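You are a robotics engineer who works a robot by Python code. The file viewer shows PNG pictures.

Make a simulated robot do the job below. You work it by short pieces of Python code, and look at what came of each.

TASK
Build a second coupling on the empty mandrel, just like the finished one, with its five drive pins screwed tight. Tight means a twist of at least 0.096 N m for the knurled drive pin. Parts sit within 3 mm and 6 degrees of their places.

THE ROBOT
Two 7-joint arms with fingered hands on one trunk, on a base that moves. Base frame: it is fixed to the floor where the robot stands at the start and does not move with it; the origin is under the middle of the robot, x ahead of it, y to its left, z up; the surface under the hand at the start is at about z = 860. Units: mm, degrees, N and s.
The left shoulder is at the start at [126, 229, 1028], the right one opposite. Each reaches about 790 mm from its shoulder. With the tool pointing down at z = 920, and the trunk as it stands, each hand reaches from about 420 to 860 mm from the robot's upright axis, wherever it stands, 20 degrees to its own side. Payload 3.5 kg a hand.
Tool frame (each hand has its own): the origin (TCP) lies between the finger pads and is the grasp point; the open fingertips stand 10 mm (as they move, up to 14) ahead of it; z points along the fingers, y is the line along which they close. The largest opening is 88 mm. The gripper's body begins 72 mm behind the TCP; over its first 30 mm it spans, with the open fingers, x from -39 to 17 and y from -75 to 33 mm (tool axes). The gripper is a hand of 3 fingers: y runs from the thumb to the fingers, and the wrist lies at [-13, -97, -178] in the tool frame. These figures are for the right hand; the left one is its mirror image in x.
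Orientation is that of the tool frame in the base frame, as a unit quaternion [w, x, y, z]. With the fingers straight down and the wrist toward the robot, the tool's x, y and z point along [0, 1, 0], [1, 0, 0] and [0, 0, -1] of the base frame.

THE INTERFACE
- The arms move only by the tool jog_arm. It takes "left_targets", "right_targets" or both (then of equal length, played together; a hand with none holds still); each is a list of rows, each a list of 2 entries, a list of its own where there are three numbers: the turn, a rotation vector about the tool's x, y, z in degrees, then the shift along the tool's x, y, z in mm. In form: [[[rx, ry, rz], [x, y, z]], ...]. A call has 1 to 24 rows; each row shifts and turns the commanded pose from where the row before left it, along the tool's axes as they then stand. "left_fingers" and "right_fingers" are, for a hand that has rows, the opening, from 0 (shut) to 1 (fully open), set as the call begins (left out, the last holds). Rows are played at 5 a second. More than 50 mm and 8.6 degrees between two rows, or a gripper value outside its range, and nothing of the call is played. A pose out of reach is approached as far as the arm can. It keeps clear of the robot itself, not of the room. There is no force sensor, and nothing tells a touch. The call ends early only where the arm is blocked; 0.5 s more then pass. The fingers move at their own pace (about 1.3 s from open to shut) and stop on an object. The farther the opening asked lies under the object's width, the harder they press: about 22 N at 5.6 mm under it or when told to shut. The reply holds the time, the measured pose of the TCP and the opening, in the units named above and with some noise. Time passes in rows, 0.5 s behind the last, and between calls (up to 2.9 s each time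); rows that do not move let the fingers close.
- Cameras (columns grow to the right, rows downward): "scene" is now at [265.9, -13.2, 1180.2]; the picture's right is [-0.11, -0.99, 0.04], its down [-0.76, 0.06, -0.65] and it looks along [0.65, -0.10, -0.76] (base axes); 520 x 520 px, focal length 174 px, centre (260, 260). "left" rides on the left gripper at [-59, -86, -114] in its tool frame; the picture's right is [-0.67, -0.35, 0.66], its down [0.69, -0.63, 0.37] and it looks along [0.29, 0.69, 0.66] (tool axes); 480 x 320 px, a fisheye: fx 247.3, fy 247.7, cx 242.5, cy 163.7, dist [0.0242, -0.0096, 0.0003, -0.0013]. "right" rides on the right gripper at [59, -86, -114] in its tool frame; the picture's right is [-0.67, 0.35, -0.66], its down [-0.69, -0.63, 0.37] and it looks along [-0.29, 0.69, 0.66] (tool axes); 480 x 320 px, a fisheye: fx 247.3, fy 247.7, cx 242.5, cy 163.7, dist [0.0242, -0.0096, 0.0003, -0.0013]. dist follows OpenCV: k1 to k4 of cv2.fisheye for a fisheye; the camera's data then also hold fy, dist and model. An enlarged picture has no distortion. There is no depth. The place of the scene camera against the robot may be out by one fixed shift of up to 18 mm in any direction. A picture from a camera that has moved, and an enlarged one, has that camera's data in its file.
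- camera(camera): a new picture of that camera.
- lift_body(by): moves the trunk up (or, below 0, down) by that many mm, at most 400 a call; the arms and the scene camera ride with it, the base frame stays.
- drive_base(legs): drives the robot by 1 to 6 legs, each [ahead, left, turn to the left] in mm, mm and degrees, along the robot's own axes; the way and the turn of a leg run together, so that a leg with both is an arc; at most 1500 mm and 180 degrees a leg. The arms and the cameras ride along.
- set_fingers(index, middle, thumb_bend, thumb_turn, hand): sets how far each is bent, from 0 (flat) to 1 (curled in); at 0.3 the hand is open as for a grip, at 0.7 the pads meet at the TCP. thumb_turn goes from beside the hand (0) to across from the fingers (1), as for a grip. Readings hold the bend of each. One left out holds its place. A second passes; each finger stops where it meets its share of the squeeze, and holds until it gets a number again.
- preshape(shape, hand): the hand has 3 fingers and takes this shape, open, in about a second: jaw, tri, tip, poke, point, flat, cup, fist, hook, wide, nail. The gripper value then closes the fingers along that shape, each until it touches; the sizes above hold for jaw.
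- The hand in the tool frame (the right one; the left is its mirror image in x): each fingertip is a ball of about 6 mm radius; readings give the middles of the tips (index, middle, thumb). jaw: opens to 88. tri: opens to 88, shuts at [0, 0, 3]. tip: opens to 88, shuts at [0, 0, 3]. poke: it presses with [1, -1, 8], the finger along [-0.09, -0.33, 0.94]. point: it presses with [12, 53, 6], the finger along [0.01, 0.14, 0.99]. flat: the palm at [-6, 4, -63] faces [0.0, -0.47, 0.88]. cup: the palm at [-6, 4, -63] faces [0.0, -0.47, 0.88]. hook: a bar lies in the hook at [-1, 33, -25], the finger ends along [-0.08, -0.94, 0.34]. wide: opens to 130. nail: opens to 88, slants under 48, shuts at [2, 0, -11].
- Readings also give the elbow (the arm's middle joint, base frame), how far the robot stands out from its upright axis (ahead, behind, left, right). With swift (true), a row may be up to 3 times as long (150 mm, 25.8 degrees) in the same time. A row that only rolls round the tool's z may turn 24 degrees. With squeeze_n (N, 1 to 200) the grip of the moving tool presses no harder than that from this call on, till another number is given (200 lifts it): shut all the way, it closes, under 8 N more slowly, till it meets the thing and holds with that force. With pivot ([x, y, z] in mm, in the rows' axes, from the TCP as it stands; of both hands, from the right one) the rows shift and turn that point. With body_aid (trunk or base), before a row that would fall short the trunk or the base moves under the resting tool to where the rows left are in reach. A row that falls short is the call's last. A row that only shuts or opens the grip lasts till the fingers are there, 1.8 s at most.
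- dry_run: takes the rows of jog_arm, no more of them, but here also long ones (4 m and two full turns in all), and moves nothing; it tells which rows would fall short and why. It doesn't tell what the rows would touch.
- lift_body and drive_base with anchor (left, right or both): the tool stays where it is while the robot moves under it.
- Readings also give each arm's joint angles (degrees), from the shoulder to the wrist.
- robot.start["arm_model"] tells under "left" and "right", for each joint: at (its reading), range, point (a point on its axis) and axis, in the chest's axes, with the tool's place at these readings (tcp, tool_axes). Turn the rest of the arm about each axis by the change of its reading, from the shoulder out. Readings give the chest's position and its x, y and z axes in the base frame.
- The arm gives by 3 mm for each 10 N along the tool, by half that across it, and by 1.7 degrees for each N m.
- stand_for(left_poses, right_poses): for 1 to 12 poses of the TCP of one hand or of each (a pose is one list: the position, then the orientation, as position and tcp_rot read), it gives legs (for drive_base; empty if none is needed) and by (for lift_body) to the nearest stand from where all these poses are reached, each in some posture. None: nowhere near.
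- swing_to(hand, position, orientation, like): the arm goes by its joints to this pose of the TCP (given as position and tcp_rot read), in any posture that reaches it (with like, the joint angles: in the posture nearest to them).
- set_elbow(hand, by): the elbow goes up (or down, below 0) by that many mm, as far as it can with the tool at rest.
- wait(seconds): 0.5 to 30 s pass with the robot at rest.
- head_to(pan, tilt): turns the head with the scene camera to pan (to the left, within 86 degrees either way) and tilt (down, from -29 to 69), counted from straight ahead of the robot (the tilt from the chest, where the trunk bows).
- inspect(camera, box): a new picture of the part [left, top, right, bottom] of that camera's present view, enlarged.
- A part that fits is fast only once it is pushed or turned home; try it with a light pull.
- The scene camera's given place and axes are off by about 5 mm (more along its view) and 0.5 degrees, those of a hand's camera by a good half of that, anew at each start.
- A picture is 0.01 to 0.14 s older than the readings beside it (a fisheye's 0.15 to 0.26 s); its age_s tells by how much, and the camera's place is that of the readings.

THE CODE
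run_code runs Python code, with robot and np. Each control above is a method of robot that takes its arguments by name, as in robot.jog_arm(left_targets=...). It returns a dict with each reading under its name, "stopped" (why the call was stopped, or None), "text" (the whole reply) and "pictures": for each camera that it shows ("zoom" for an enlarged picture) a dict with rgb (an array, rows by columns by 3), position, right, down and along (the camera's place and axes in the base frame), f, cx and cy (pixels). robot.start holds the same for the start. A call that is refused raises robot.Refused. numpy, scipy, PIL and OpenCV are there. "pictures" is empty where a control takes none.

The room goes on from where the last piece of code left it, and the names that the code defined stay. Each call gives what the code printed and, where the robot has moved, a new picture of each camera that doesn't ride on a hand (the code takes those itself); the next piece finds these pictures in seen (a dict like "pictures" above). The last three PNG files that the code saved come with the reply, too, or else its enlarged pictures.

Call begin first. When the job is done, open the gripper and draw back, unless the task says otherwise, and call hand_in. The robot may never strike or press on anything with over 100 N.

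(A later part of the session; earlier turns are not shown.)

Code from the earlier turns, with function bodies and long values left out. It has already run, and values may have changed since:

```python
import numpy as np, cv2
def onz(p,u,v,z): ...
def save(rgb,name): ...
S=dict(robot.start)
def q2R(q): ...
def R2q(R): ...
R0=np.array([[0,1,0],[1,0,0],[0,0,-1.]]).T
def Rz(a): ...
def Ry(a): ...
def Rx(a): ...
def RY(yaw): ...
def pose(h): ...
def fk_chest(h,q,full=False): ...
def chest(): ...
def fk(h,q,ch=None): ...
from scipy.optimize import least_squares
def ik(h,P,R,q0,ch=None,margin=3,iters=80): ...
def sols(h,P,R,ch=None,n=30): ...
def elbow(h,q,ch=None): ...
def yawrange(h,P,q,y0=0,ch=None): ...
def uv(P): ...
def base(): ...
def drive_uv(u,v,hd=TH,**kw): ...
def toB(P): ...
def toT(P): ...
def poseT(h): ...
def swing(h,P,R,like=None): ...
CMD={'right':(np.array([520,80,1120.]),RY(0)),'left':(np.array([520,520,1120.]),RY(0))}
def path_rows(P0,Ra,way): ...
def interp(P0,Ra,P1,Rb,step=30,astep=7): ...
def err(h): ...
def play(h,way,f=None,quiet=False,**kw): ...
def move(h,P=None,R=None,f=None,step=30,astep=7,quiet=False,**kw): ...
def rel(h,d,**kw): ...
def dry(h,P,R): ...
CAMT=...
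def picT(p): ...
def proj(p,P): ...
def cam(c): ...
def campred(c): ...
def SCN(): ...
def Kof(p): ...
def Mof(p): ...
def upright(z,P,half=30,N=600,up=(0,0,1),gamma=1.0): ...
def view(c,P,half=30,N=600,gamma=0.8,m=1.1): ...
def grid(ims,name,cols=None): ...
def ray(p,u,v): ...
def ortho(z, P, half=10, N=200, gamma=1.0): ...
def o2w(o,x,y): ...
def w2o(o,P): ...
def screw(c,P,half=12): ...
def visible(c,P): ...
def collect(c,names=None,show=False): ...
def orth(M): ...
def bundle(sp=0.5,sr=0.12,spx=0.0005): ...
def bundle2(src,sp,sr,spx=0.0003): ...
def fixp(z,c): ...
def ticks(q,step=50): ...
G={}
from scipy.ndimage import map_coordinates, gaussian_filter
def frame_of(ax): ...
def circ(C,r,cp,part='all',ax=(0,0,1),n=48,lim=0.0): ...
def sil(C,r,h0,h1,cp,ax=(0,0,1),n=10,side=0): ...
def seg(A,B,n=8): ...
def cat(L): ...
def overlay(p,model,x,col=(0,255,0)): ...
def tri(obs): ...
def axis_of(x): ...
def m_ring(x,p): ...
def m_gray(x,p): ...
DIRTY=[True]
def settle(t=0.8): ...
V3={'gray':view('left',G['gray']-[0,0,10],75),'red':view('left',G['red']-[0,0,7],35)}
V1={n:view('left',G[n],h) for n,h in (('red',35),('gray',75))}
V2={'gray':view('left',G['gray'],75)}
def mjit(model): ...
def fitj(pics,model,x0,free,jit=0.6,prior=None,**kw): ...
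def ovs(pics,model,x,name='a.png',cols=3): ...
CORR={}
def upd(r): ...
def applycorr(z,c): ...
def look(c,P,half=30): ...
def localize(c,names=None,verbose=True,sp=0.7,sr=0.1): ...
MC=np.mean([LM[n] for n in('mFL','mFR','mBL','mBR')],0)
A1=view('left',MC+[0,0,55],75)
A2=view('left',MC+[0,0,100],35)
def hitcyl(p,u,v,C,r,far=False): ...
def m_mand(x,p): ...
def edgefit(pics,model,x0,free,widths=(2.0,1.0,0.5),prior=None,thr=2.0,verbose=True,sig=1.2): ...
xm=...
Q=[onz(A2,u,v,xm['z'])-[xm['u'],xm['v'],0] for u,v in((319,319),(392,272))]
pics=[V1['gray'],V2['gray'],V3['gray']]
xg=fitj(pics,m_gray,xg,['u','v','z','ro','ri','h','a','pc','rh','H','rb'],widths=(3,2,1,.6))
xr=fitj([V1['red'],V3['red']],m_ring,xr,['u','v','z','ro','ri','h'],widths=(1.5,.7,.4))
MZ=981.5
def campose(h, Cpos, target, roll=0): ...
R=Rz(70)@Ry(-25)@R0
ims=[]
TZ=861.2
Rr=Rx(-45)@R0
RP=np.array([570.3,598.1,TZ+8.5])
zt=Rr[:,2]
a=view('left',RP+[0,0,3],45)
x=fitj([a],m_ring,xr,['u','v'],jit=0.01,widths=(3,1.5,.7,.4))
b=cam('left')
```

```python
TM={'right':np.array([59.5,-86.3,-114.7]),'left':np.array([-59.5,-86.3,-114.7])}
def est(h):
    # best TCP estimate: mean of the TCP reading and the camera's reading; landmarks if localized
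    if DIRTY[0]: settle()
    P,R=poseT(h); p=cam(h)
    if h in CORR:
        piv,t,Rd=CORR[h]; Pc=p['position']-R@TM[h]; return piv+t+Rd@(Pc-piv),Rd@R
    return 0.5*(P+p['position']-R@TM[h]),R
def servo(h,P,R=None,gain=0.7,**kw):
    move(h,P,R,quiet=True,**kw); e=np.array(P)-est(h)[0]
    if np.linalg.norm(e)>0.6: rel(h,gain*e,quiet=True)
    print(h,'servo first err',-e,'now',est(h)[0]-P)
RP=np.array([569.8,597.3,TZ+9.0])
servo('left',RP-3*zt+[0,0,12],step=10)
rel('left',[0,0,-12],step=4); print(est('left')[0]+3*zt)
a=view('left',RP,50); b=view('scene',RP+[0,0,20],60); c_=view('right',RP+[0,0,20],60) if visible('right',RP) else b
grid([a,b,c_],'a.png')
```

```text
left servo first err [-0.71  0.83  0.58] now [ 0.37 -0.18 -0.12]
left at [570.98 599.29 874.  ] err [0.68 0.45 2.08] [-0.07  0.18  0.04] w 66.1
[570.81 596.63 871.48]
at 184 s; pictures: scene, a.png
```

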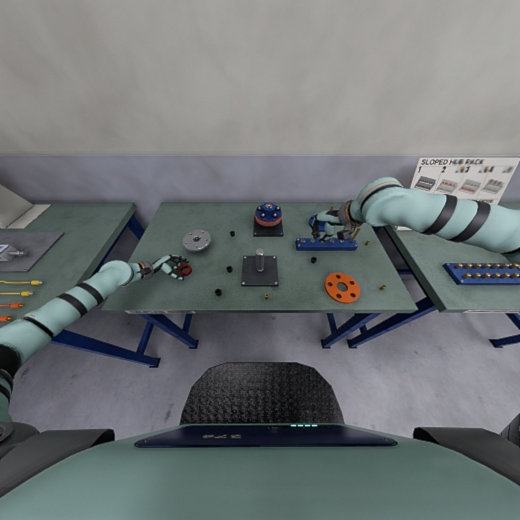

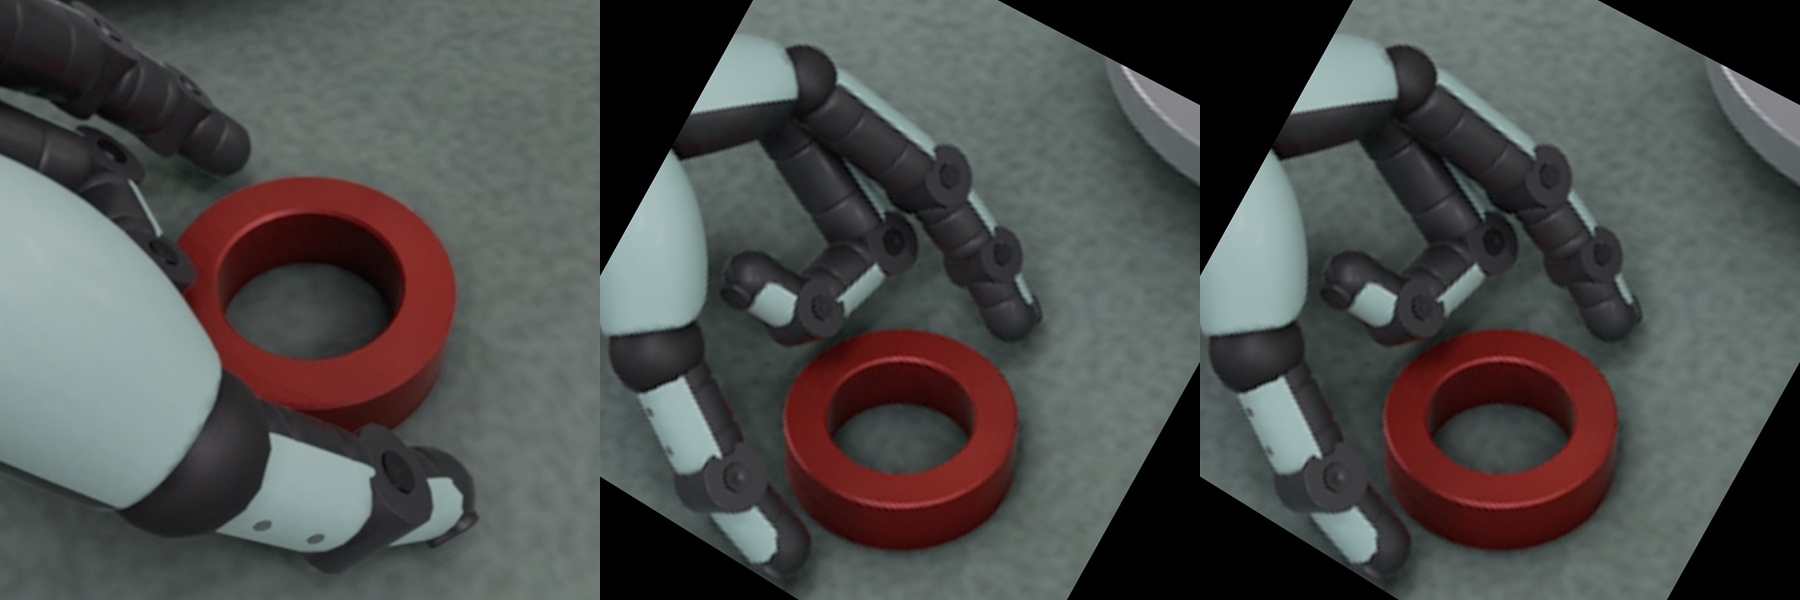

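```python
def grip(h,f,sq=None,n=1):
    kw={} if sq is None else dict(squeeze_n=sq)
    r=upd(robot.jog_arm(**{h+'_targets':[[[0,0,0],[0,0,0]]]*n,h+'_fingers':float(f)},**kw)); settle(0.6)
    print('grip',h,f,'w',S[h+'_gripper_width'],S[h+'_fingertips'],r['stopped'] or '')
    return r
rel('left',[-0.7,0,-1.0])
grip('left',0,12)
a=view('left',RP,40)
rel('left',[0,0,30],step=8)
b=view('left',RP+[0,0,30],40); c_=view('scene',RP+[0,0,30],50)
print(S['left_gripper_width'],S['left_fingertips'])
grid([a,b,c_],'a.png')
```

```text
left at [569.87 598.83 872.1 ] err [ 0.28 -0.02  1.18] [-0.07  0.18  0.04] w 66.1
grip left 0 w 41.1 [[-0.2, 23.2, 2.5], [6.9, -3.4, -48.0], [-0.3, -31.5, 3.1]] 
left at [570.36 597.4  902.5 ] err [ 0.77 -1.44  1.58] [ 0.03  0.06 -0.09] w 41.1
41.1 [[-0.2, 23.2, 2.5], [7.3, -1.7, -49.4], [-0.3, -31.5, 3.1]]
at 189 s; pictures: scene, a.png
```

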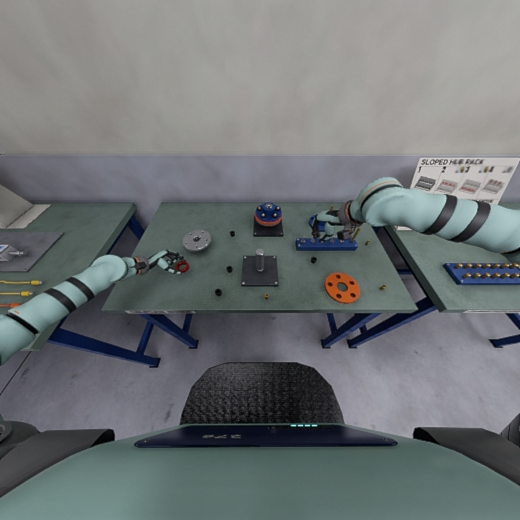

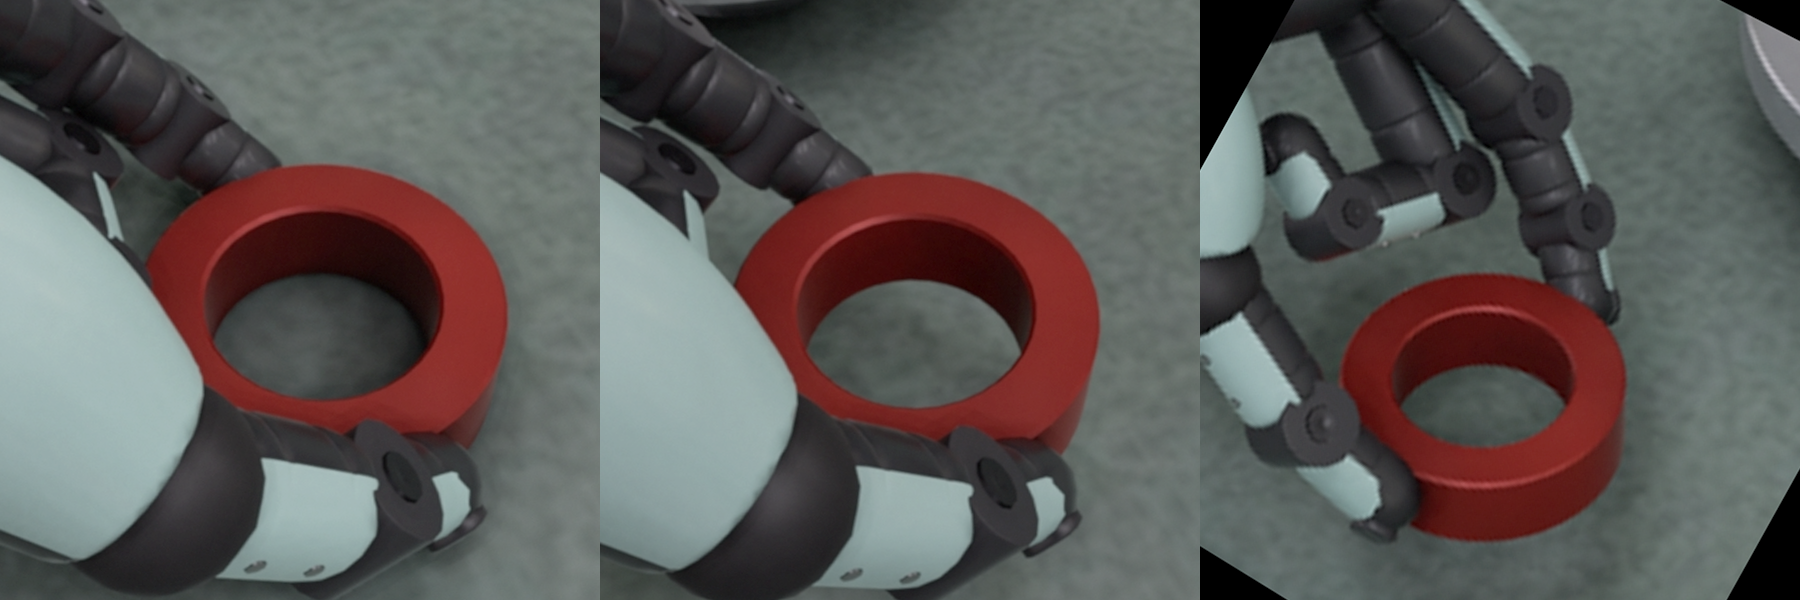

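```python
def obspose(h,Cpos,target,pix=None,roll=0):
    pix=pix or ((190,120) if h=='right' else (290,120))
    t,M=CAMT[h]; M=orth(M)
    x,y=cv2.fisheye.undistortPoints(np.array([[pix]],float),np.array([[247.3,0,242.5],[0,247.7,163.7],[0,0,1]]),np.array([0.0242,-0.0096,0.0003,-0.0013]))[0,0]
    dt=M@np.array([x,y,1]); dt/=np.linalg.norm(dt)
    a=np.array(target,float)-Cpos; a/=np.linalg.norm(a)
    f=lambda v: Rz(v[0])@Ry(-v[1])@Rx(roll)@R0
    s=least_squares(lambda v:f(v)@dt-a,[np.degrees(np.arctan2(a[1],a[0])),20])
    R=f(s.x); return np.array(Cpos,float)-R@t,R,s.x
MT_=np.array([570.97,300.93,MZ])
P,R,a_=obspose('right',np.array([520,110,1050.]),MT_); print(P,a_)
print(dry('right',P,R)); move('right',P,R)
move('left',[570,560,1030],Rr)
move('left',MT_+[4,0,7.5+14]-3*zt,Rr)
localize('left');localize('right')
a=view('left',MT_+[0,0,15],40); b=view('right',MT_+[0,0,15],40)
grid([ticks(a),ticks(b),cam('right')['rgb']],'a.png')
```

```text
[607.86 219.42 985.34] [76.1  26.04]
every row is in reach
right fingertips at the last pose, as now bent (base frame): [[648.0, -22.0, 987.0], [659.0, -30.0, 987.0], [640.0, -41.0, 978.0]]
right at [608.38 220.27 985.5 ] err [0.52 0.85 0.16] [ 0.12 -0.02  0.09] w 9.7
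left at [ 571.4   562.15 1032.1 ] err [1.4  2.15 2.1 ] [0.02 0.12 0.06] w 22.6
left at [ 576.71  305.67 1006.4 ] err [1.74 2.62 1.28] [-0.15  0.06 -0.02] w 0.0
loc left ['mBR', 'mBL', 'fFR'] [ 0.24 -0.44 -0.46 -0.02  0.03 -0.02] res 0.3
loc right ['mBR', 'mBL', 'fFL'] [-0.1  -0.79 -0.72 -0.03 -0.02 -0.02] res 0.6
at 198 s; pictures: scene, a.png
```

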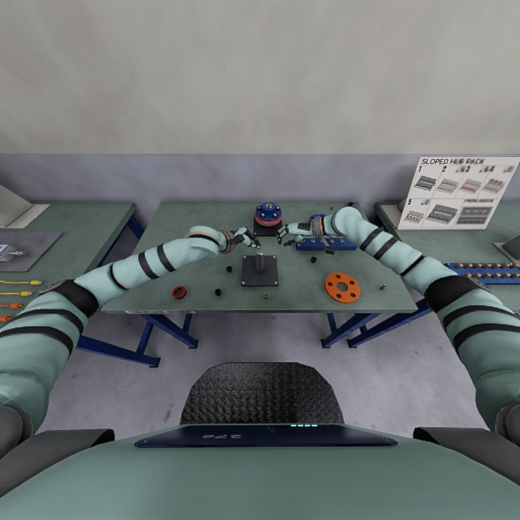

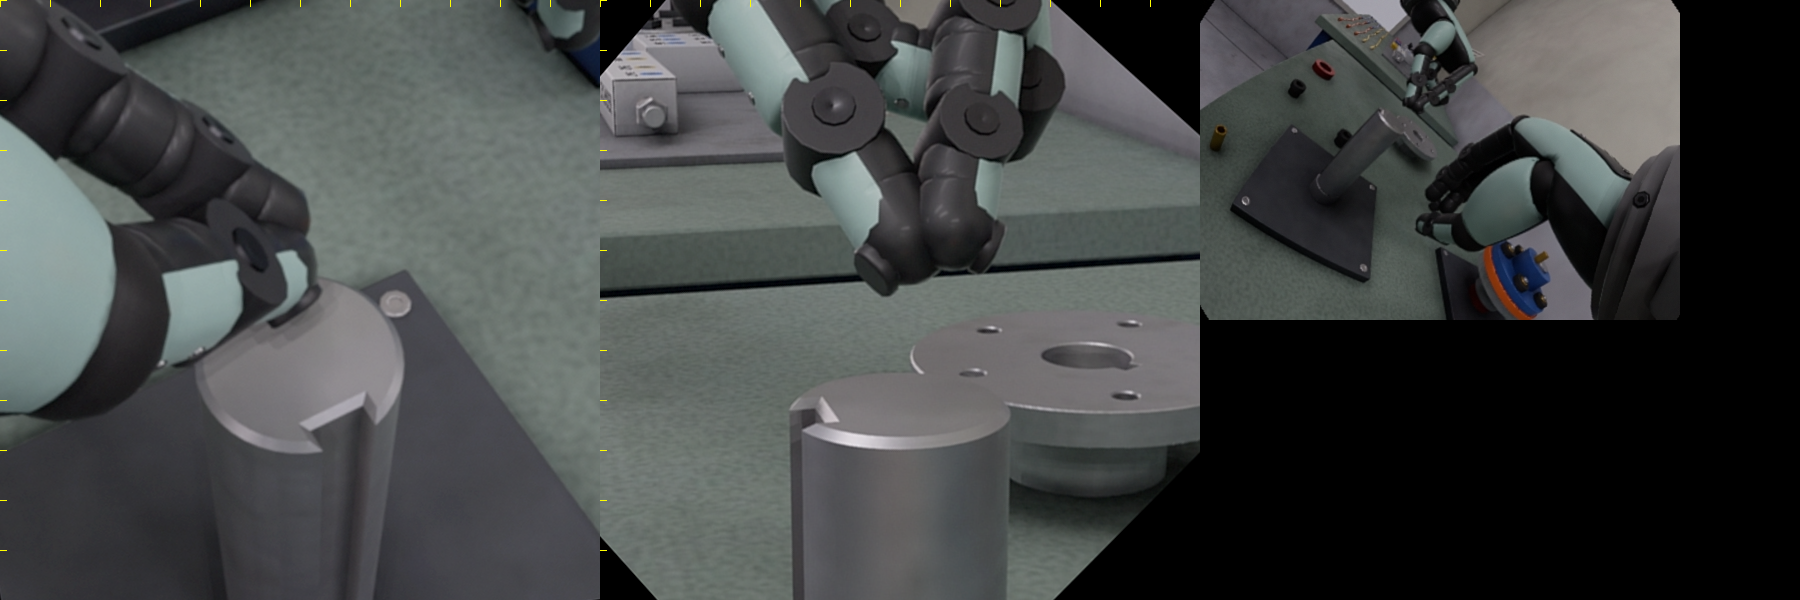

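```python
ftip=[tri([(a,u,v),(b,u2,v2)]) for (u,v),(u2,v2) in (((280,262),(300,243)),((277,213),(355,238)))]
P,R=est('left'); print([ (R.T@(X-P),e) for X,e in ftip],S['left_fingertips'])
move('left',[560,520,1040],RY(0))
upd(robot.preshape(shape='tri',hand='left'))
p=cam('scene'); G['red']=onz(p,179,293,TZ+8)+[15,10,0]; print(G['red'])
move('left',[G['red'][0]+20,G['red'][1]+40,990],RY(0))
a=view('left',G['red'],60); b=view('scene',[560,500,870],200)
grid([ticks(a),b],'a.png')
```

```text
[(array([ 0.66, -5.09,  4.02]), np.float64(0.6344828555617054)), (array([-2.18,  1.57,  5.54]), np.float64(0.5660858115766833))] [[-1.1, 3.5, 3.2], [7.3, -1.7, -49.4], [2.1, -3.3, 1.9]]
left at [ 561.21  521.64 1038.8 ] err [ 1.21  1.64 -1.2 ] [-0.25  0.03 -0.2 ] w 0.0
[473.93 593.16 869.2 ]
left at [493.89 636.09 988.8 ] err [-0.03  2.93 -1.2 ] [ 0.  -0.  -0.2] w 88.1
at 206 s; pictures: scene, a.png
```

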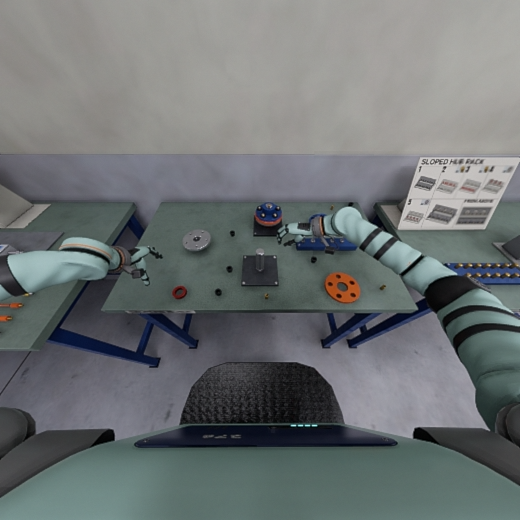

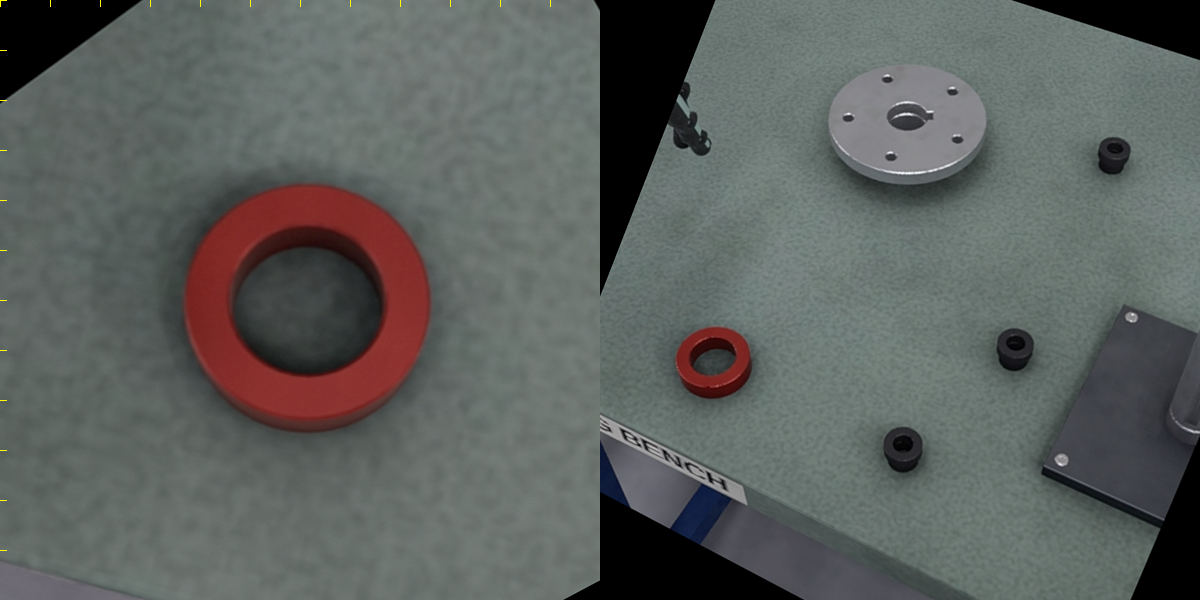

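```python
Q=onz(a,308,300,TZ+15)
x=fitj([a],m_ring,dict(xr,u=Q[0],v=Q[1],z=TZ+14.8),['u','v'],jit=0.01,widths=(3,1.5,.7,.4))
RP=np.array([x['u'],x['v'],TZ+8.0])
move('left',RP+[0,0,40],RY(0),f=0.72)
a=view('left',RP+[0,0,3],45)
x=fitj([a],m_ring,x,['u','v'],jit=0.01,widths=(3,1.5,.7,.4))
RP=np.array([x['u'],x['v'],TZ+8.0])
servo('left',RP+[0,0,3+10],step=10)
rel('left',[0,0,-10],step=4); print(est('left')[0]-RP,S['left_fingertips'])
b=view('left',RP,45); c_=view('scene',RP+[0,0,15],50)
grid([overlay(a,m_ring,x),b,c_],'a.png')
```

```text
{'u': 472.37, 'v': 591.01} med 0.136 [48] off [[0.0, 0.0, 0.0]]
left at [472.02 592.4  908.7 ] err [-0.35  1.39 -0.5 ] [ 0.06  0.1  -0.2 ] w 64.0
{'u': 473.86, 'v': 591.99} med 0.076 [70] off [[-0.0, 0.0, -0.0]]
left servo first err [0.58 1.41 1.04] now [-0.12  0.63 -0.11]
left at [473.99 592.36 872.6 ] err [0.53 1.36 1.13] [-0.1   0.06 -0.3 ] w 66.0
[0.96 0.27 3.74] [[-7.3, 37.3, 4.1], [7.5, 38.2, 3.6], [0.7, -37.6, 3.0]]
at 213 s; pictures: scene, a.png
```

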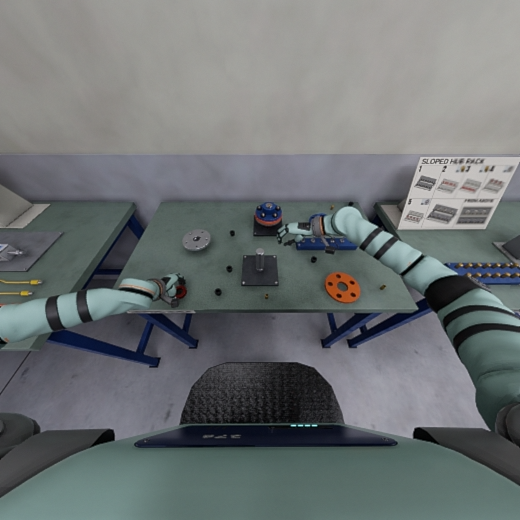

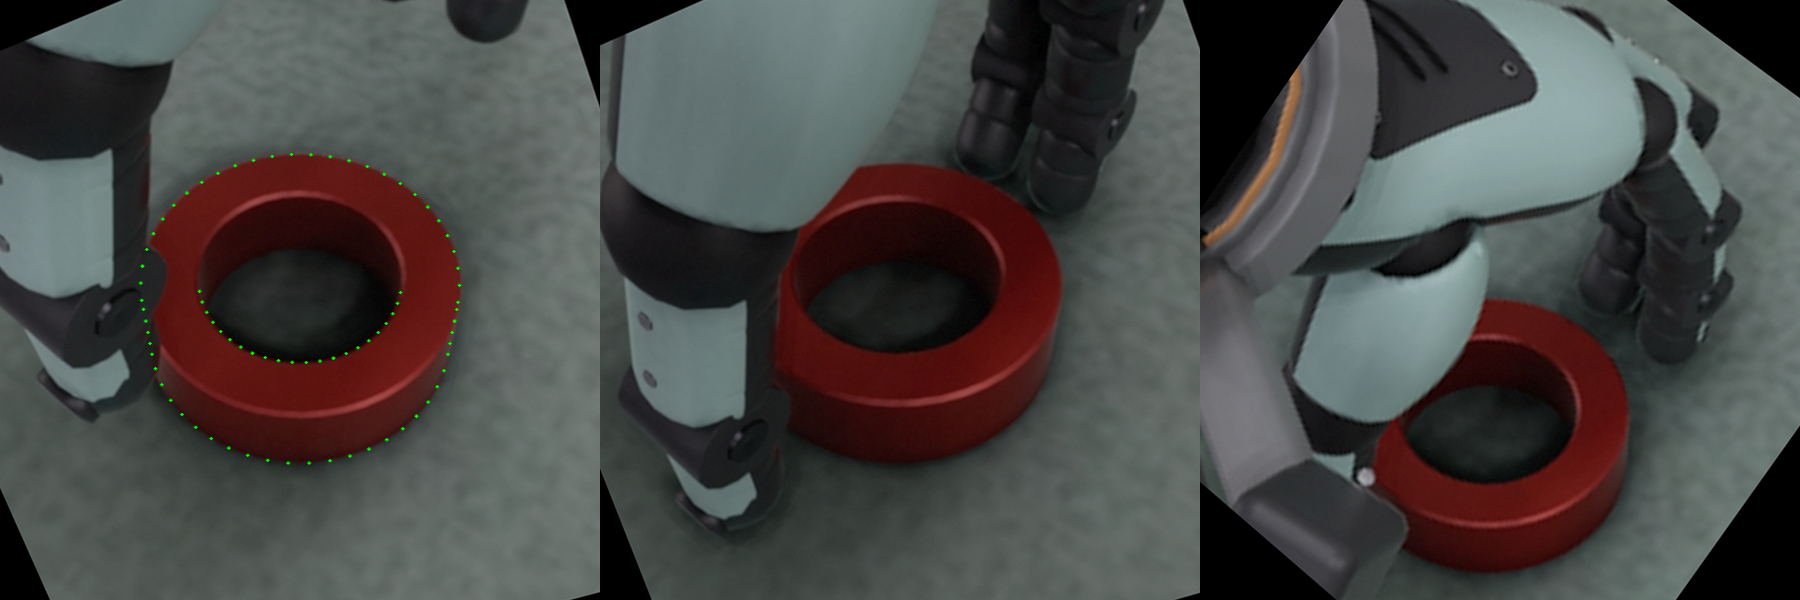

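```python
grip('left',0,12)
rel('left',[0,0,10],step=4)
def inhand(h,x,p=None):
    P,R=poseT(h); c=cam(h); Pc=c['position']-R@TM[h]
    return R.T@(np.array([x['u'],x['v'],x['z']])-Pc)
ims=[]
x1=dict(x,z=x['z']+10,tu=0,tv=0)
for k in range(2):
    a=view('left',RP+[0,0,10],40)
    x1=fitj([a],m_ring,x1,['u','v','z','tu','tv'],jit=0.01,widths=(3,1.5,.7,.4),prior=dict(z=(x['z']+10,1.5)))
    print(inhand('left',x1),S['left_gripper_width'],S['left_fingertips']); ims.append(overlay(a,m_ring,x1))
    if k==0: settle(6)
grid(ims,'a.png')
```

```text
grip left 0 w 40.2 [[-6.8, 20.6, 3.4], [7.3, 20.7, 2.9], [-0.7, -33.6, 3.0]] 
left at [474.32 592.61 882.5 ] err [0.86 1.61 1.03] [-0.16 -0.03 -0.3 ] w 39.8
{'u': 470.11, 'v': 592.04, 'z': 885.26, 'tu': -6.4, 'tv': 2.21} med 0.114 [27] off [[-0.0, 0.0, -0.0]]
[-0.5  -6.37 -2.78] 39.8 [[-6.8, 20.6, 3.4], [6.6, 19.2, 2.9], [-0.7, -33.6, 3.0]]
{'u': 469.13, 'v': 592.21, 'z': 884.71, 'tu': -1.11, 'tv': 0.4} med 0.069 [57] off [[-0.0, 0.0, -0.0]]
[-0.24 -7.39 -2.23] 40.2 [[-8.3, 20.4, 2.3], [7.6, 20.3, 3.4], [-0.1, -34.5, 3.5]]
at 223 s; pictures: scene, a.png
```

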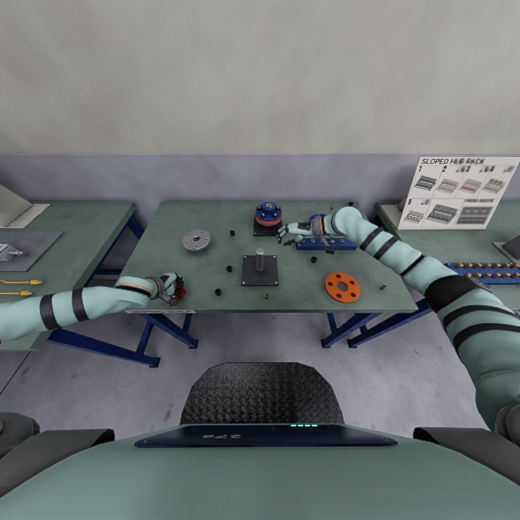

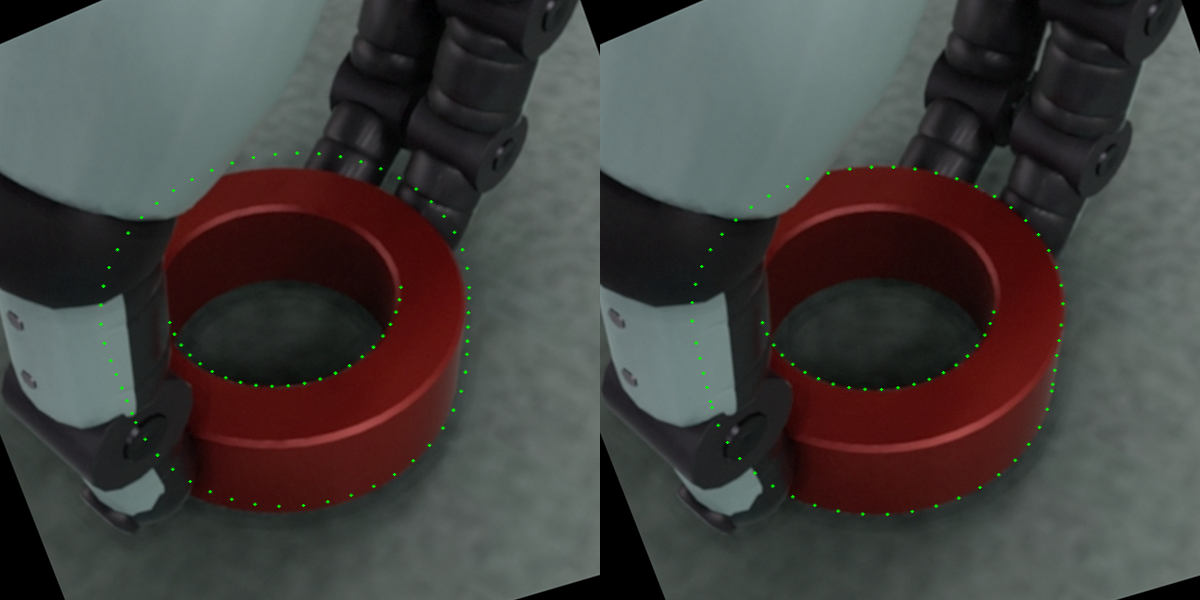

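```python
for k in range(4):
    settle(5)
    a=view('left',RP+[0,0,10],40)
    x1=fitj([a],m_ring,x1,['u','v','z','tu','tv'],jit=0.01,widths=(1.5,.7,.4),prior=dict(z=(x['z']+10,1.5)))
    print(inhand('left',x1),S['left_gripper_width'],S['left_fingertips'],S['left_bend'])
grid([overlay(a,m_ring,x1)],'a.png')
```

```text
{'u': 469.03, 'v': 592.37, 'z': 884.5, 'tu': -0.8, 'tv': -1.29} med 0.066 [54] off [[0.0, -0.0, -0.0]]
[-0.08 -7.49 -2.02] 39.6 [[-7.3, 20.1, 3.0], [7.6, 20.3, 3.4], [-0.1, -34.5, 3.5]] [0.56, 0.58, 0.47, 1.0]
{'u': 468.56, 'v': 592.1, 'z': 884.81, 'tu': -0.8, 'tv': -0.38} med 0.06 [58] off [[-0.0, 0.0, -0.0]]
[-0.35 -7.96 -2.33] 39.5 [[-7.3, 20.1, 3.0], [7.1, 19.3, 3.2], [-0.2, -33.4, 2.2]] [0.57, 0.58, 0.48, 0.99]
{'u': 468.82, 'v': 592.22, 'z': 885.03, 'tu': -0.93, 'tv': 0.8} med 0.077 [54] off [[-0.0, 0.0, -0.0]]
[-0.23 -7.7  -2.55] 40.0 [[-8.4, 20.0, 2.8], [7.7, 19.3, 2.8], [-0.2, -33.4, 2.2]] [0.57, 0.58, 0.49, 1.0]
{'u': 468.65, 'v': 592.68, 'z': 884.99, 'tu': -1.16, 'tv': 0.75} med 0.053 [56] off [[-0.0, -0.0, -0.0]]
[ 0.13 -7.84 -2.52] 40.7 [[-7.5, 19.8, 2.6], [7.7, 19.3, 2.8], [0.0, -34.1, 3.3]] [0.57, 0.58, 0.48, 1.0]
at 243 s; pictures: scene, a.png
```

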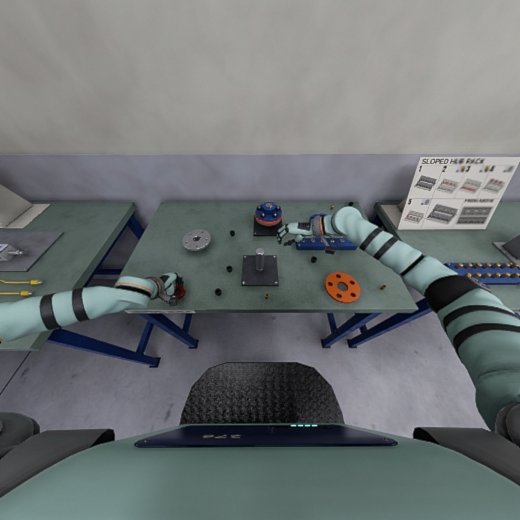

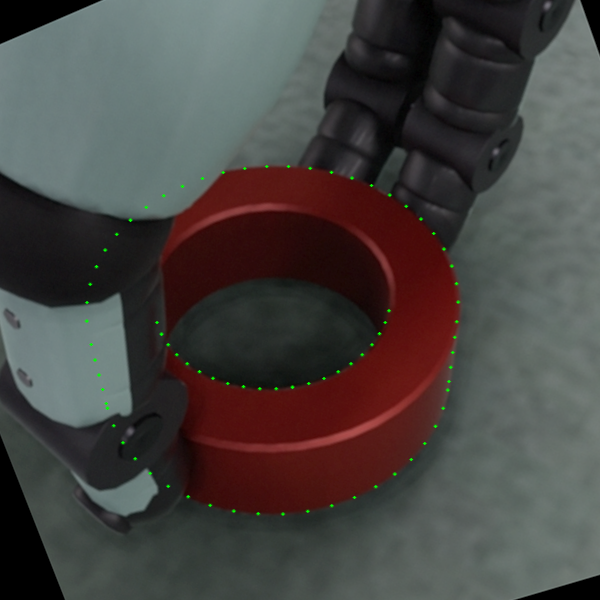

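```python
move('left',[474,592,1020],step=20)
print(S['left_gripper_width'])
Rl=RY(-20)
off=np.array([0,-7.8,-2.4])
move('left',MT_+[0,0,15+25]-Rl@off,Rl,step=20)
move('left',MT_+[0,0,15+8]-Rl@off,Rl,step=10)
def two(model,x0,free,P,half,cams=('left','right'),loc=True,jit=0.15,**kw):
    pics=[]
    for c in cams:
        n=localize(c) if (loc and c not in CORR) else int(c in CORR)*3
        v=view(c,P,half); v['jit']=jit if n>=2 else 0.6; pics.append(v)
    x=fitj(pics,model,x0,free,**kw); return x,pics
x1,pics=two(m_ring,dict(x1,u=MT_[0],v=MT_[1],z=MZ+23),['u','v','z','tu','tv'],MT_+[0,0,12],38,widths=(3,1.5,.7,.4))
ovs(pics,m_ring,x1,cols=2)
```

```text
left at [ 473.29  591.96 1020.2 ] err [-0.71 -0.04  0.2 ] [-0.16 -0.03 -0.3 ] w 40.7
40.7
left at [ 579.73  299.78 1020.4 ] err [1.43 1.52 1.3 ] [ 0.17 -0.16  0.09] w 40.8
left at [ 578.56  298.96 1002.4 ] err [0.26 0.7  0.3 ] [ 0.25 -0.08  0.09] w 41.2
loc left ['mBR'] [ 0.16 -0.25  0.13 -0.02 -0.02 -0.01] res 0.1
loc right ['mBR', 'mBL', 'fFL'] [-0.12 -0.87 -0.75 -0.03 -0.01 -0.03] res 0.6
{'u': 572.47, 'v': 300.27, 'z': 1005.78, 'tu': -0.81, 'tv': -0.78} med 0.069 [54, 70] off [[-0.0, 0.4, 0.1], [0.0, -0.0, -0.0]]
at 251 s; pictures: scene, a.png
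```

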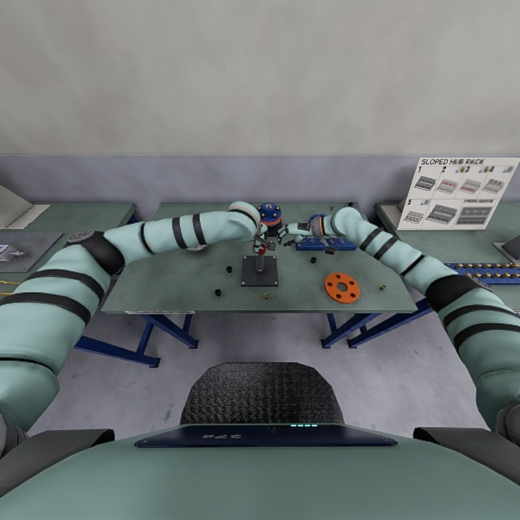

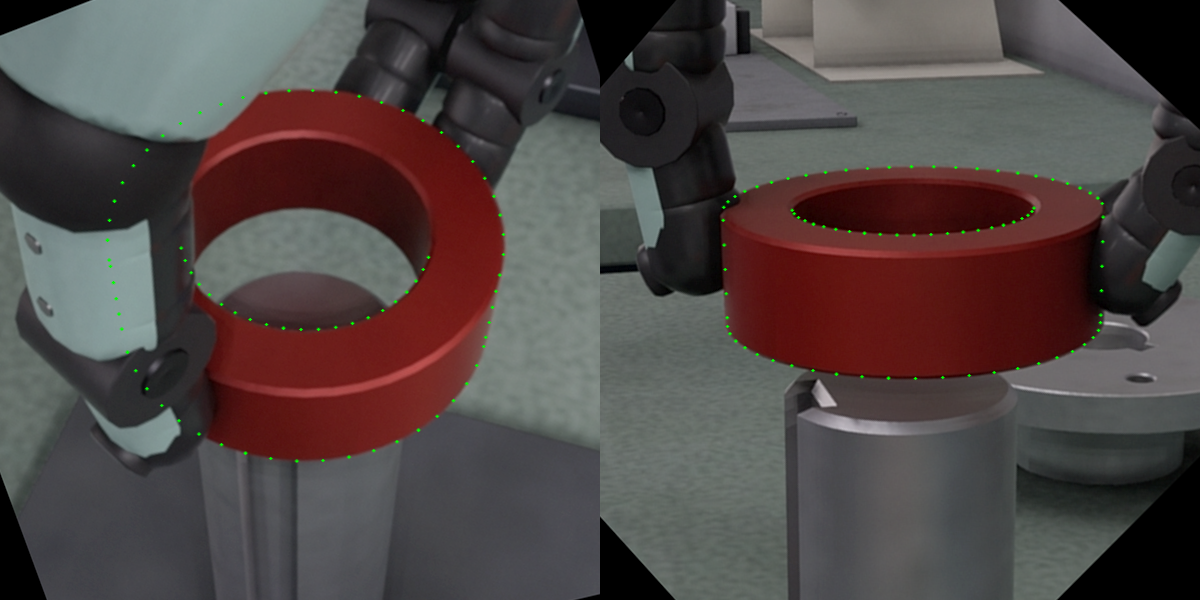

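```python
def mand_edges(p,h0=-45,h1=-8):
    return [sil(MT_,15.09,h0,h1,p['position'],n=14)]
def m_ringm(x,p): return m_ring(x,p)+mand_edges(p,-30,-12)
def bottom(x,H): return np.array([x['u'],x['v'],x['z']])-axis_of(x)*H
for k in range(3):
    B=bottom(x1,15); d=np.r_[MT_[:2]-B[:2],MZ+2.5-B[2]]
    if k and np.abs(d[:2]).max()<0.3: break
    rel('left',d,quiet=True,step=5)
    x1=dict(x1,u=x1['u']+d[0],v=x1['v']+d[1],z=x1['z']+d[2])
    x1,pics=two(m_ringm,x1,['u','v','z','tu','tv'],MT_+[0,0,0],40,widths=(1.5,.7,.4))
    print('bottom',bottom(x1,15)-MT_)
ovs(pics,m_ringm,x1,cols=2)
```

```text
loc left ['mBR'] [-0.49 -1.21 -0.16 -0.09  0.05 -0.06] res 0.2
loc right ['mBR', 'mBL', 'fFL'] [-0.14 -0.81 -0.79 -0.03 -0.01 -0.02] res 0.6
{'u': 571.27, 'v': 300.77, 'z': 998.35, 'tu': -0.56, 'tv': -0.67} med 0.085 [61, 96] off [[0.3, 0.1, -0.1], [0.1, 0.0, 0.0]]
bottom [0.45 0.01 1.85]
loc left ['mBR'] [-0.12 -0.93  0.04 -0.07  0.01 -0.05] res 0.2
loc right ['mBR', 'mBL', 'fFL'] [-0.12 -0.88 -0.8  -0.03 -0.01 -0.02] res 0.6
{'u': 570.48, 'v': 301.22, 'z': 999.66, 'tu': -0.61, 'tv': -0.66} med 0.075 [63, 94] off [[-0.1, 0.2, -0.1], [0.1, 0.0, 0.0]]
bottom [-0.33  0.46  3.16]
loc left ['mBR'] [-0.57 -1.29 -0.21 -0.09  0.06 -0.07] res 0.2
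loc right ['mBR', 'mBL', 'fFL'] [-0.15 -0.84 -0.74 -0.02 -0.01 -0.02] res 0.6
{'u': 570.94, 'v': 300.42, 'z': 998.78, 'tu': -0.64, 'tv': -1.47} med 0.079 [64, 96] off [[0.1, 0.0, -0.2], [0.1, 0.0, 0.0]]
bottom [ 0.14 -0.12  2.29]
at 255 s; pictures: scene, a.png
```

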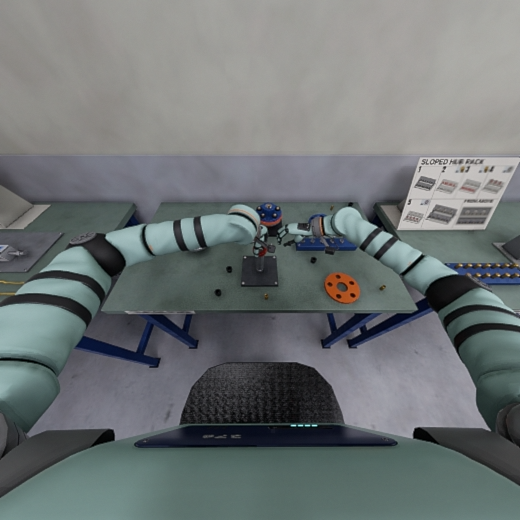

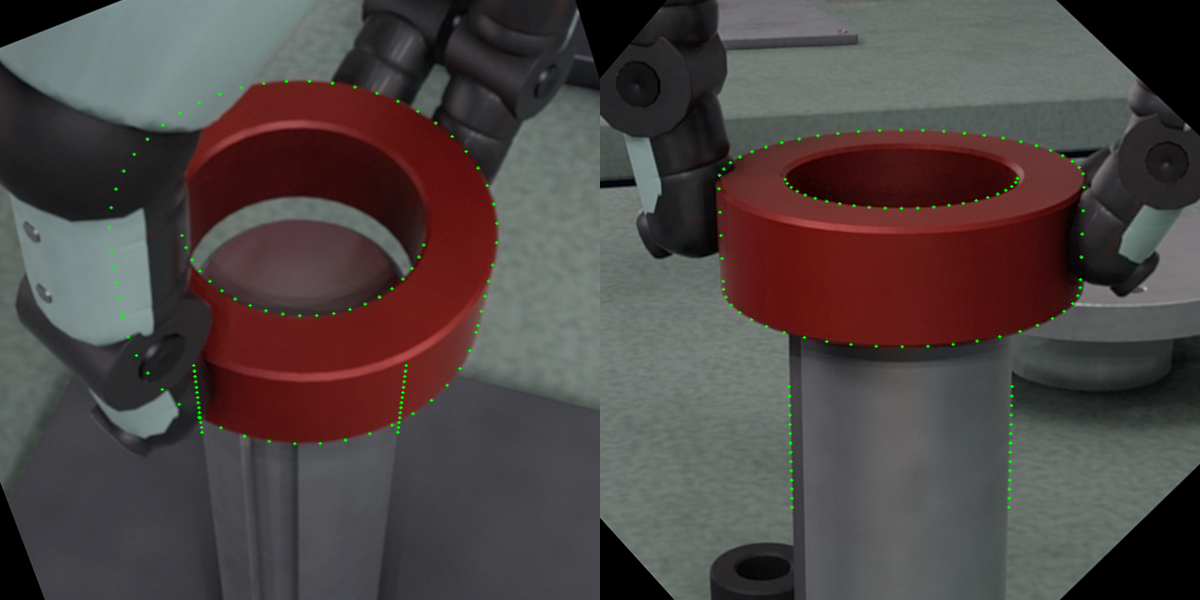

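```python
rel('left',[0,0,-8],step=1.5)
x1=dict(x1,z=x1['z']-8)
x1,pics=two(m_ring,x1,['u','v','z','tu','tv'],MT_+[0,0,0],40,widths=(3,1.5,.7,.4))
print('bottom',bottom(x1,15)-MT_)
ovs(pics,m_ring,x1,cols=2)
```

```text
left at [578.02 299.71 988.8 ] err [1.55 1.47 1.49] [ 0.17 -0.16  0.09] w 39.4
loc left ['mBR'] [-0.03 -1.05  0.12 -0.08 -0.   -0.05] res 0.2
loc right ['mBR', 'mBL', 'fFL'] [-0.08 -0.78 -0.81 -0.03 -0.01 -0.02] res 0.6
{'u': 570.78, 'v': 300.58, 'z': 990.97, 'tu': -0.81, 'tv': -1.06} med 0.09 [45, 68] off [[-0.0, 0.1, 0.0], [0.0, -0.0, -0.0]]
bottom [ 0.02 -0.07 -5.52]
at 257 s; pictures: scene, a.png
```

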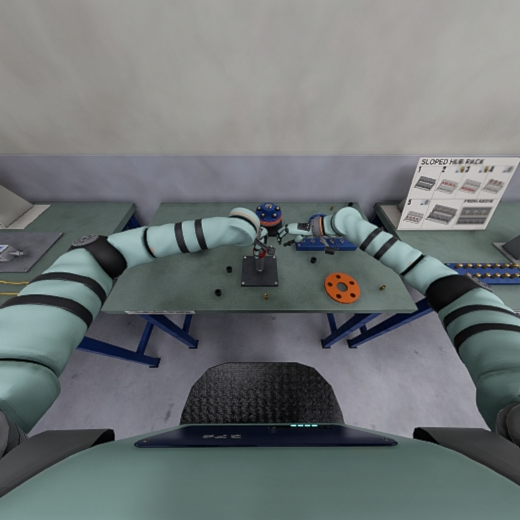

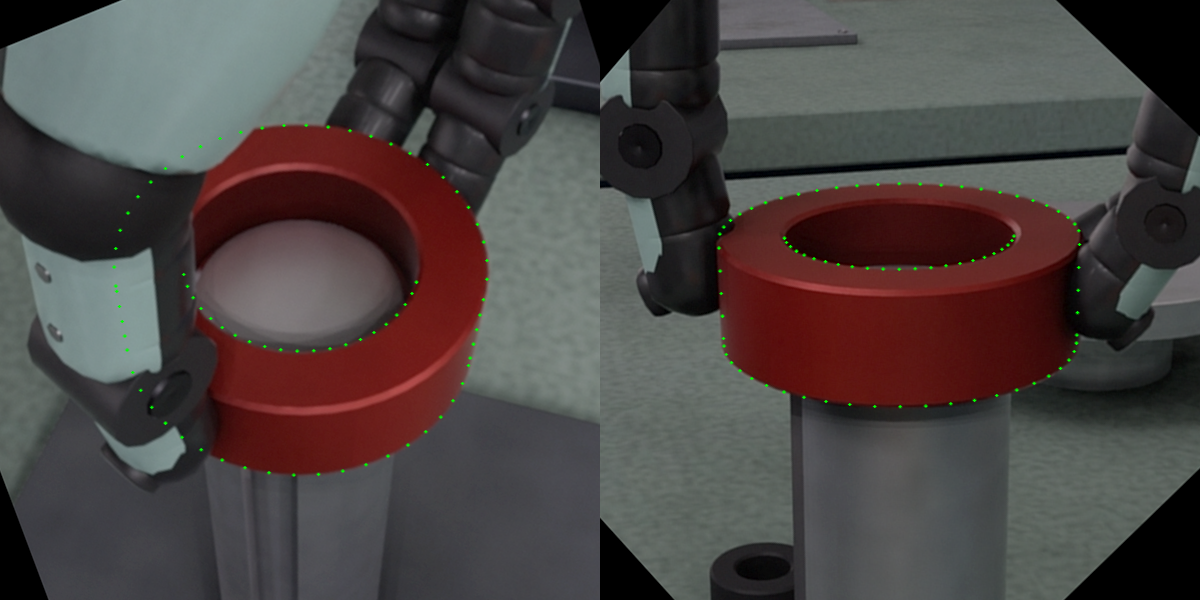

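```python
rel('left',[0,0,-20],step=3)
rel('left',[0,0,-22],step=3)
x1=dict(x1,z=x1['z']-42)
localize('right')
a=view('right',MT_+[0,0,-15],55); b=view('left',MT_+[0,0,-15],55)
grid([overlay(a,m_ring,x1),b],'a.png')
```

```text
left at [576.62 298.91 968.3 ] err [0.16 0.66 0.99] [ 0.17 -0.16  0.09] w 39.7
left at [577.7  298.93 946.1 ] err [1.23 0.68 0.79] [ 0.17 -0.16  0.09] w 41.6
loc right ['mBR', 'mBL', 'fFL'] [-0.12 -0.89 -0.75 -0.03 -0.01 -0.02] res 0.5
at 261 s; pictures: scene, a.png
```

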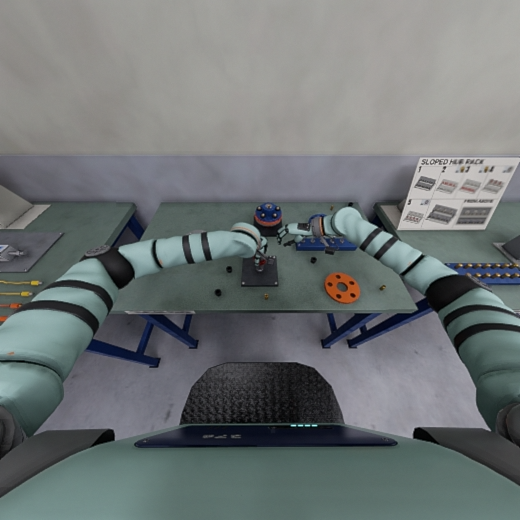

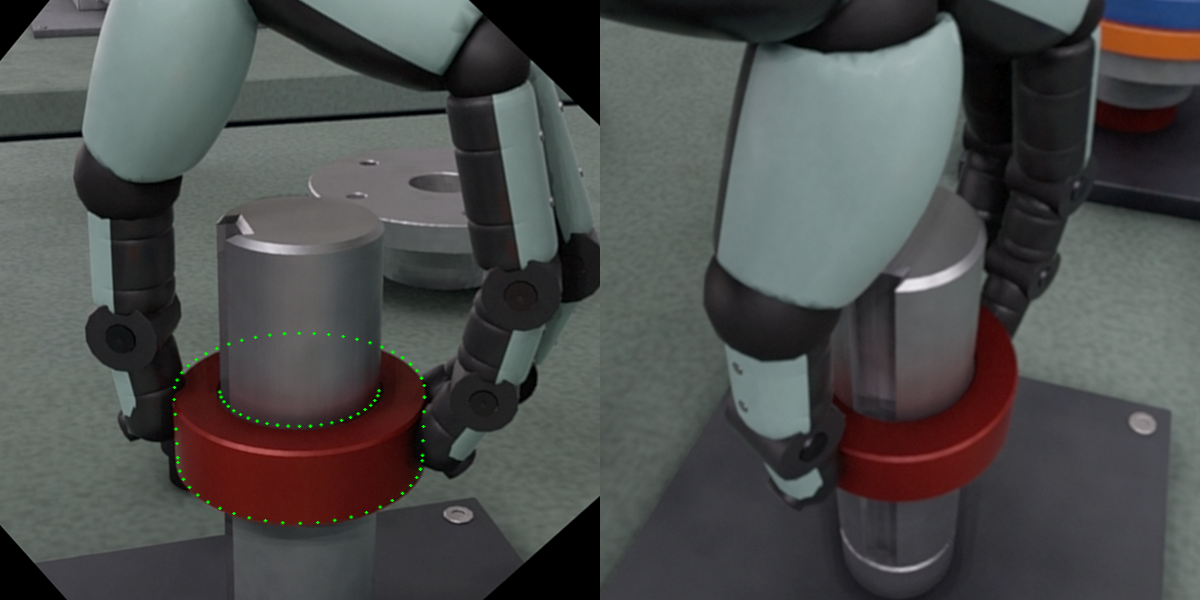

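```python
rel('left',[0,0,-12],step=3)
grip('left',0.8)
rel('left',[0,0,90],step=15)
localize('right')
a=view('right',[MT_[0],MT_[1],900],50)
x1=dict(x1,u=MT_[0],v=MT_[1],z=886.8,tu=0,tv=0)
grid([overlay(a,m_ring,x1)],'a.png')
```

```text
left at [578.5  300.13 933.  ] err [ 2.03  1.88 -0.31] [ 0.17 -0.16  0.09] w 40.3
grip left 0.8 w 70.7 [[-7.1, 40.9, 3.9], [8.1, 41.1, 3.5], [-0.8, -42.4, 2.0]] 
left at [ 576.99  300.36 1023.6 ] err [0.52 2.12 0.29] [ 0.17 -0.16  0.09] w 70.7
loc right ['mBR', 'mBL', 'fFL'] [-0.14 -0.75 -0.78 -0.02 -0.01 -0.02] res 0.6
at 267 s; pictures: scene, a.png
```

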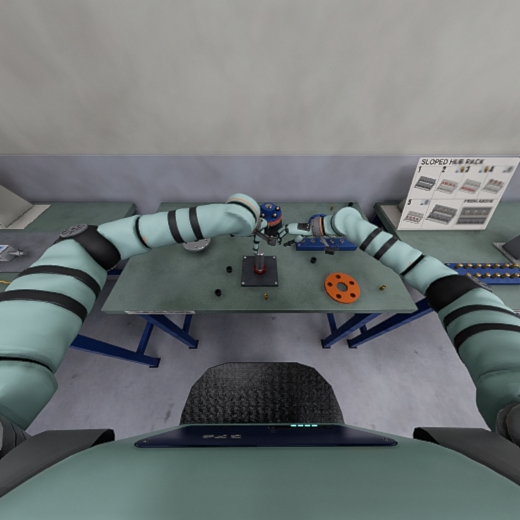

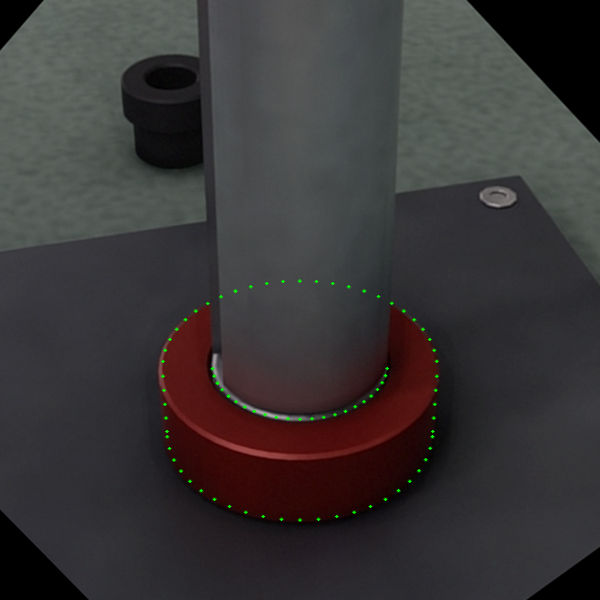

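```python
move('left',[600,430,1060],RY(0))
move('right',[610,270,1075],Rz(85)@Ry(-35)@R0)
upd(robot.preshape(shape='wide',hand='left')); settle()
ims=[view('right',CMD['left'][0]+[10,0,35],100,N=500)]; print('wide',S['left_fingertips'],S['left_bend'])
for fi,th in ((0.19,0.0),(0.12,0.15),(0.06,0.25),(0.0,0.3),(0.0,0.4)):
    upd(robot.set_fingers(index=fi,middle=fi,thumb_bend=th,thumb_turn=1.0,hand='left')); settle()
    T_=np.array(S['left_fingertips']); print(fi,th,S['left_gripper_width'],S['left_fingertips'],S['left_bend'],np.linalg.norm(T_[0,1:]-T_[2,1:]))
    ims.append(view('right',CMD['left'][0]+[10,0,35],100,N=500))
print(ims[0]['position'])
grid(ims,'a.png',3)
```

```text
left at [ 601.13  430.27 1060.7 ] err [1.13 0.27 0.7 ] [ 0.13 -0.22 -0.2 ] w 70.7
right at [ 608.88  271.46 1074.8 ] err [-1.12  1.46 -0.2 ] [-0.24  0.13 -0.06] w 9.7
wide [[-5.2, 70.1, -13.2], [8.5, 70.6, -10.9], [0.3, -71.2, -12.9]] [0.13, 0.15, 0.0, 1.0]
0.19 0.0 111.2 [[-6.7, 61.2, -2.6], [9.2, 66.2, -0.7], [-1.7, -64.5, -4.8]] [0.2, 0.19, 0.04, 0.94] 125.7192507136437
0.12 0.15 116.0 [[-7.8, 70.6, -10.4], [8.6, 75.0, -4.9], [-0.9, -60.8, -2.6]] [0.11, 0.12, 0.19, 0.97] 131.6313032678777
0.06 0.25 115.6 [[-8.5, 75.6, -14.3], [9.2, 82.1, -9.8], [0.0, -53.8, 0.4]] [0.06, 0.06, 0.28, 0.99] 130.23229246235357
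0.0 0.3 118.2 [[-8.4, 81.0, -21.3], [8.9, 89.2, -17.0], [-0.2, -50.6, 1.4]] [0.0, 0.0, 0.31, 1.0] 133.54343862578946
0.0 0.4 117.0 [[-8.4, 81.0, -21.3], [8.9, 89.2, -17.0], [1.3, -48.8, 1.2]] [0.0, 0.0, 0.32, 1.0] 131.7356823339827
[ 537.69  141.58 1118.1 ]
at 282 s; pictures: scene, a.png
```

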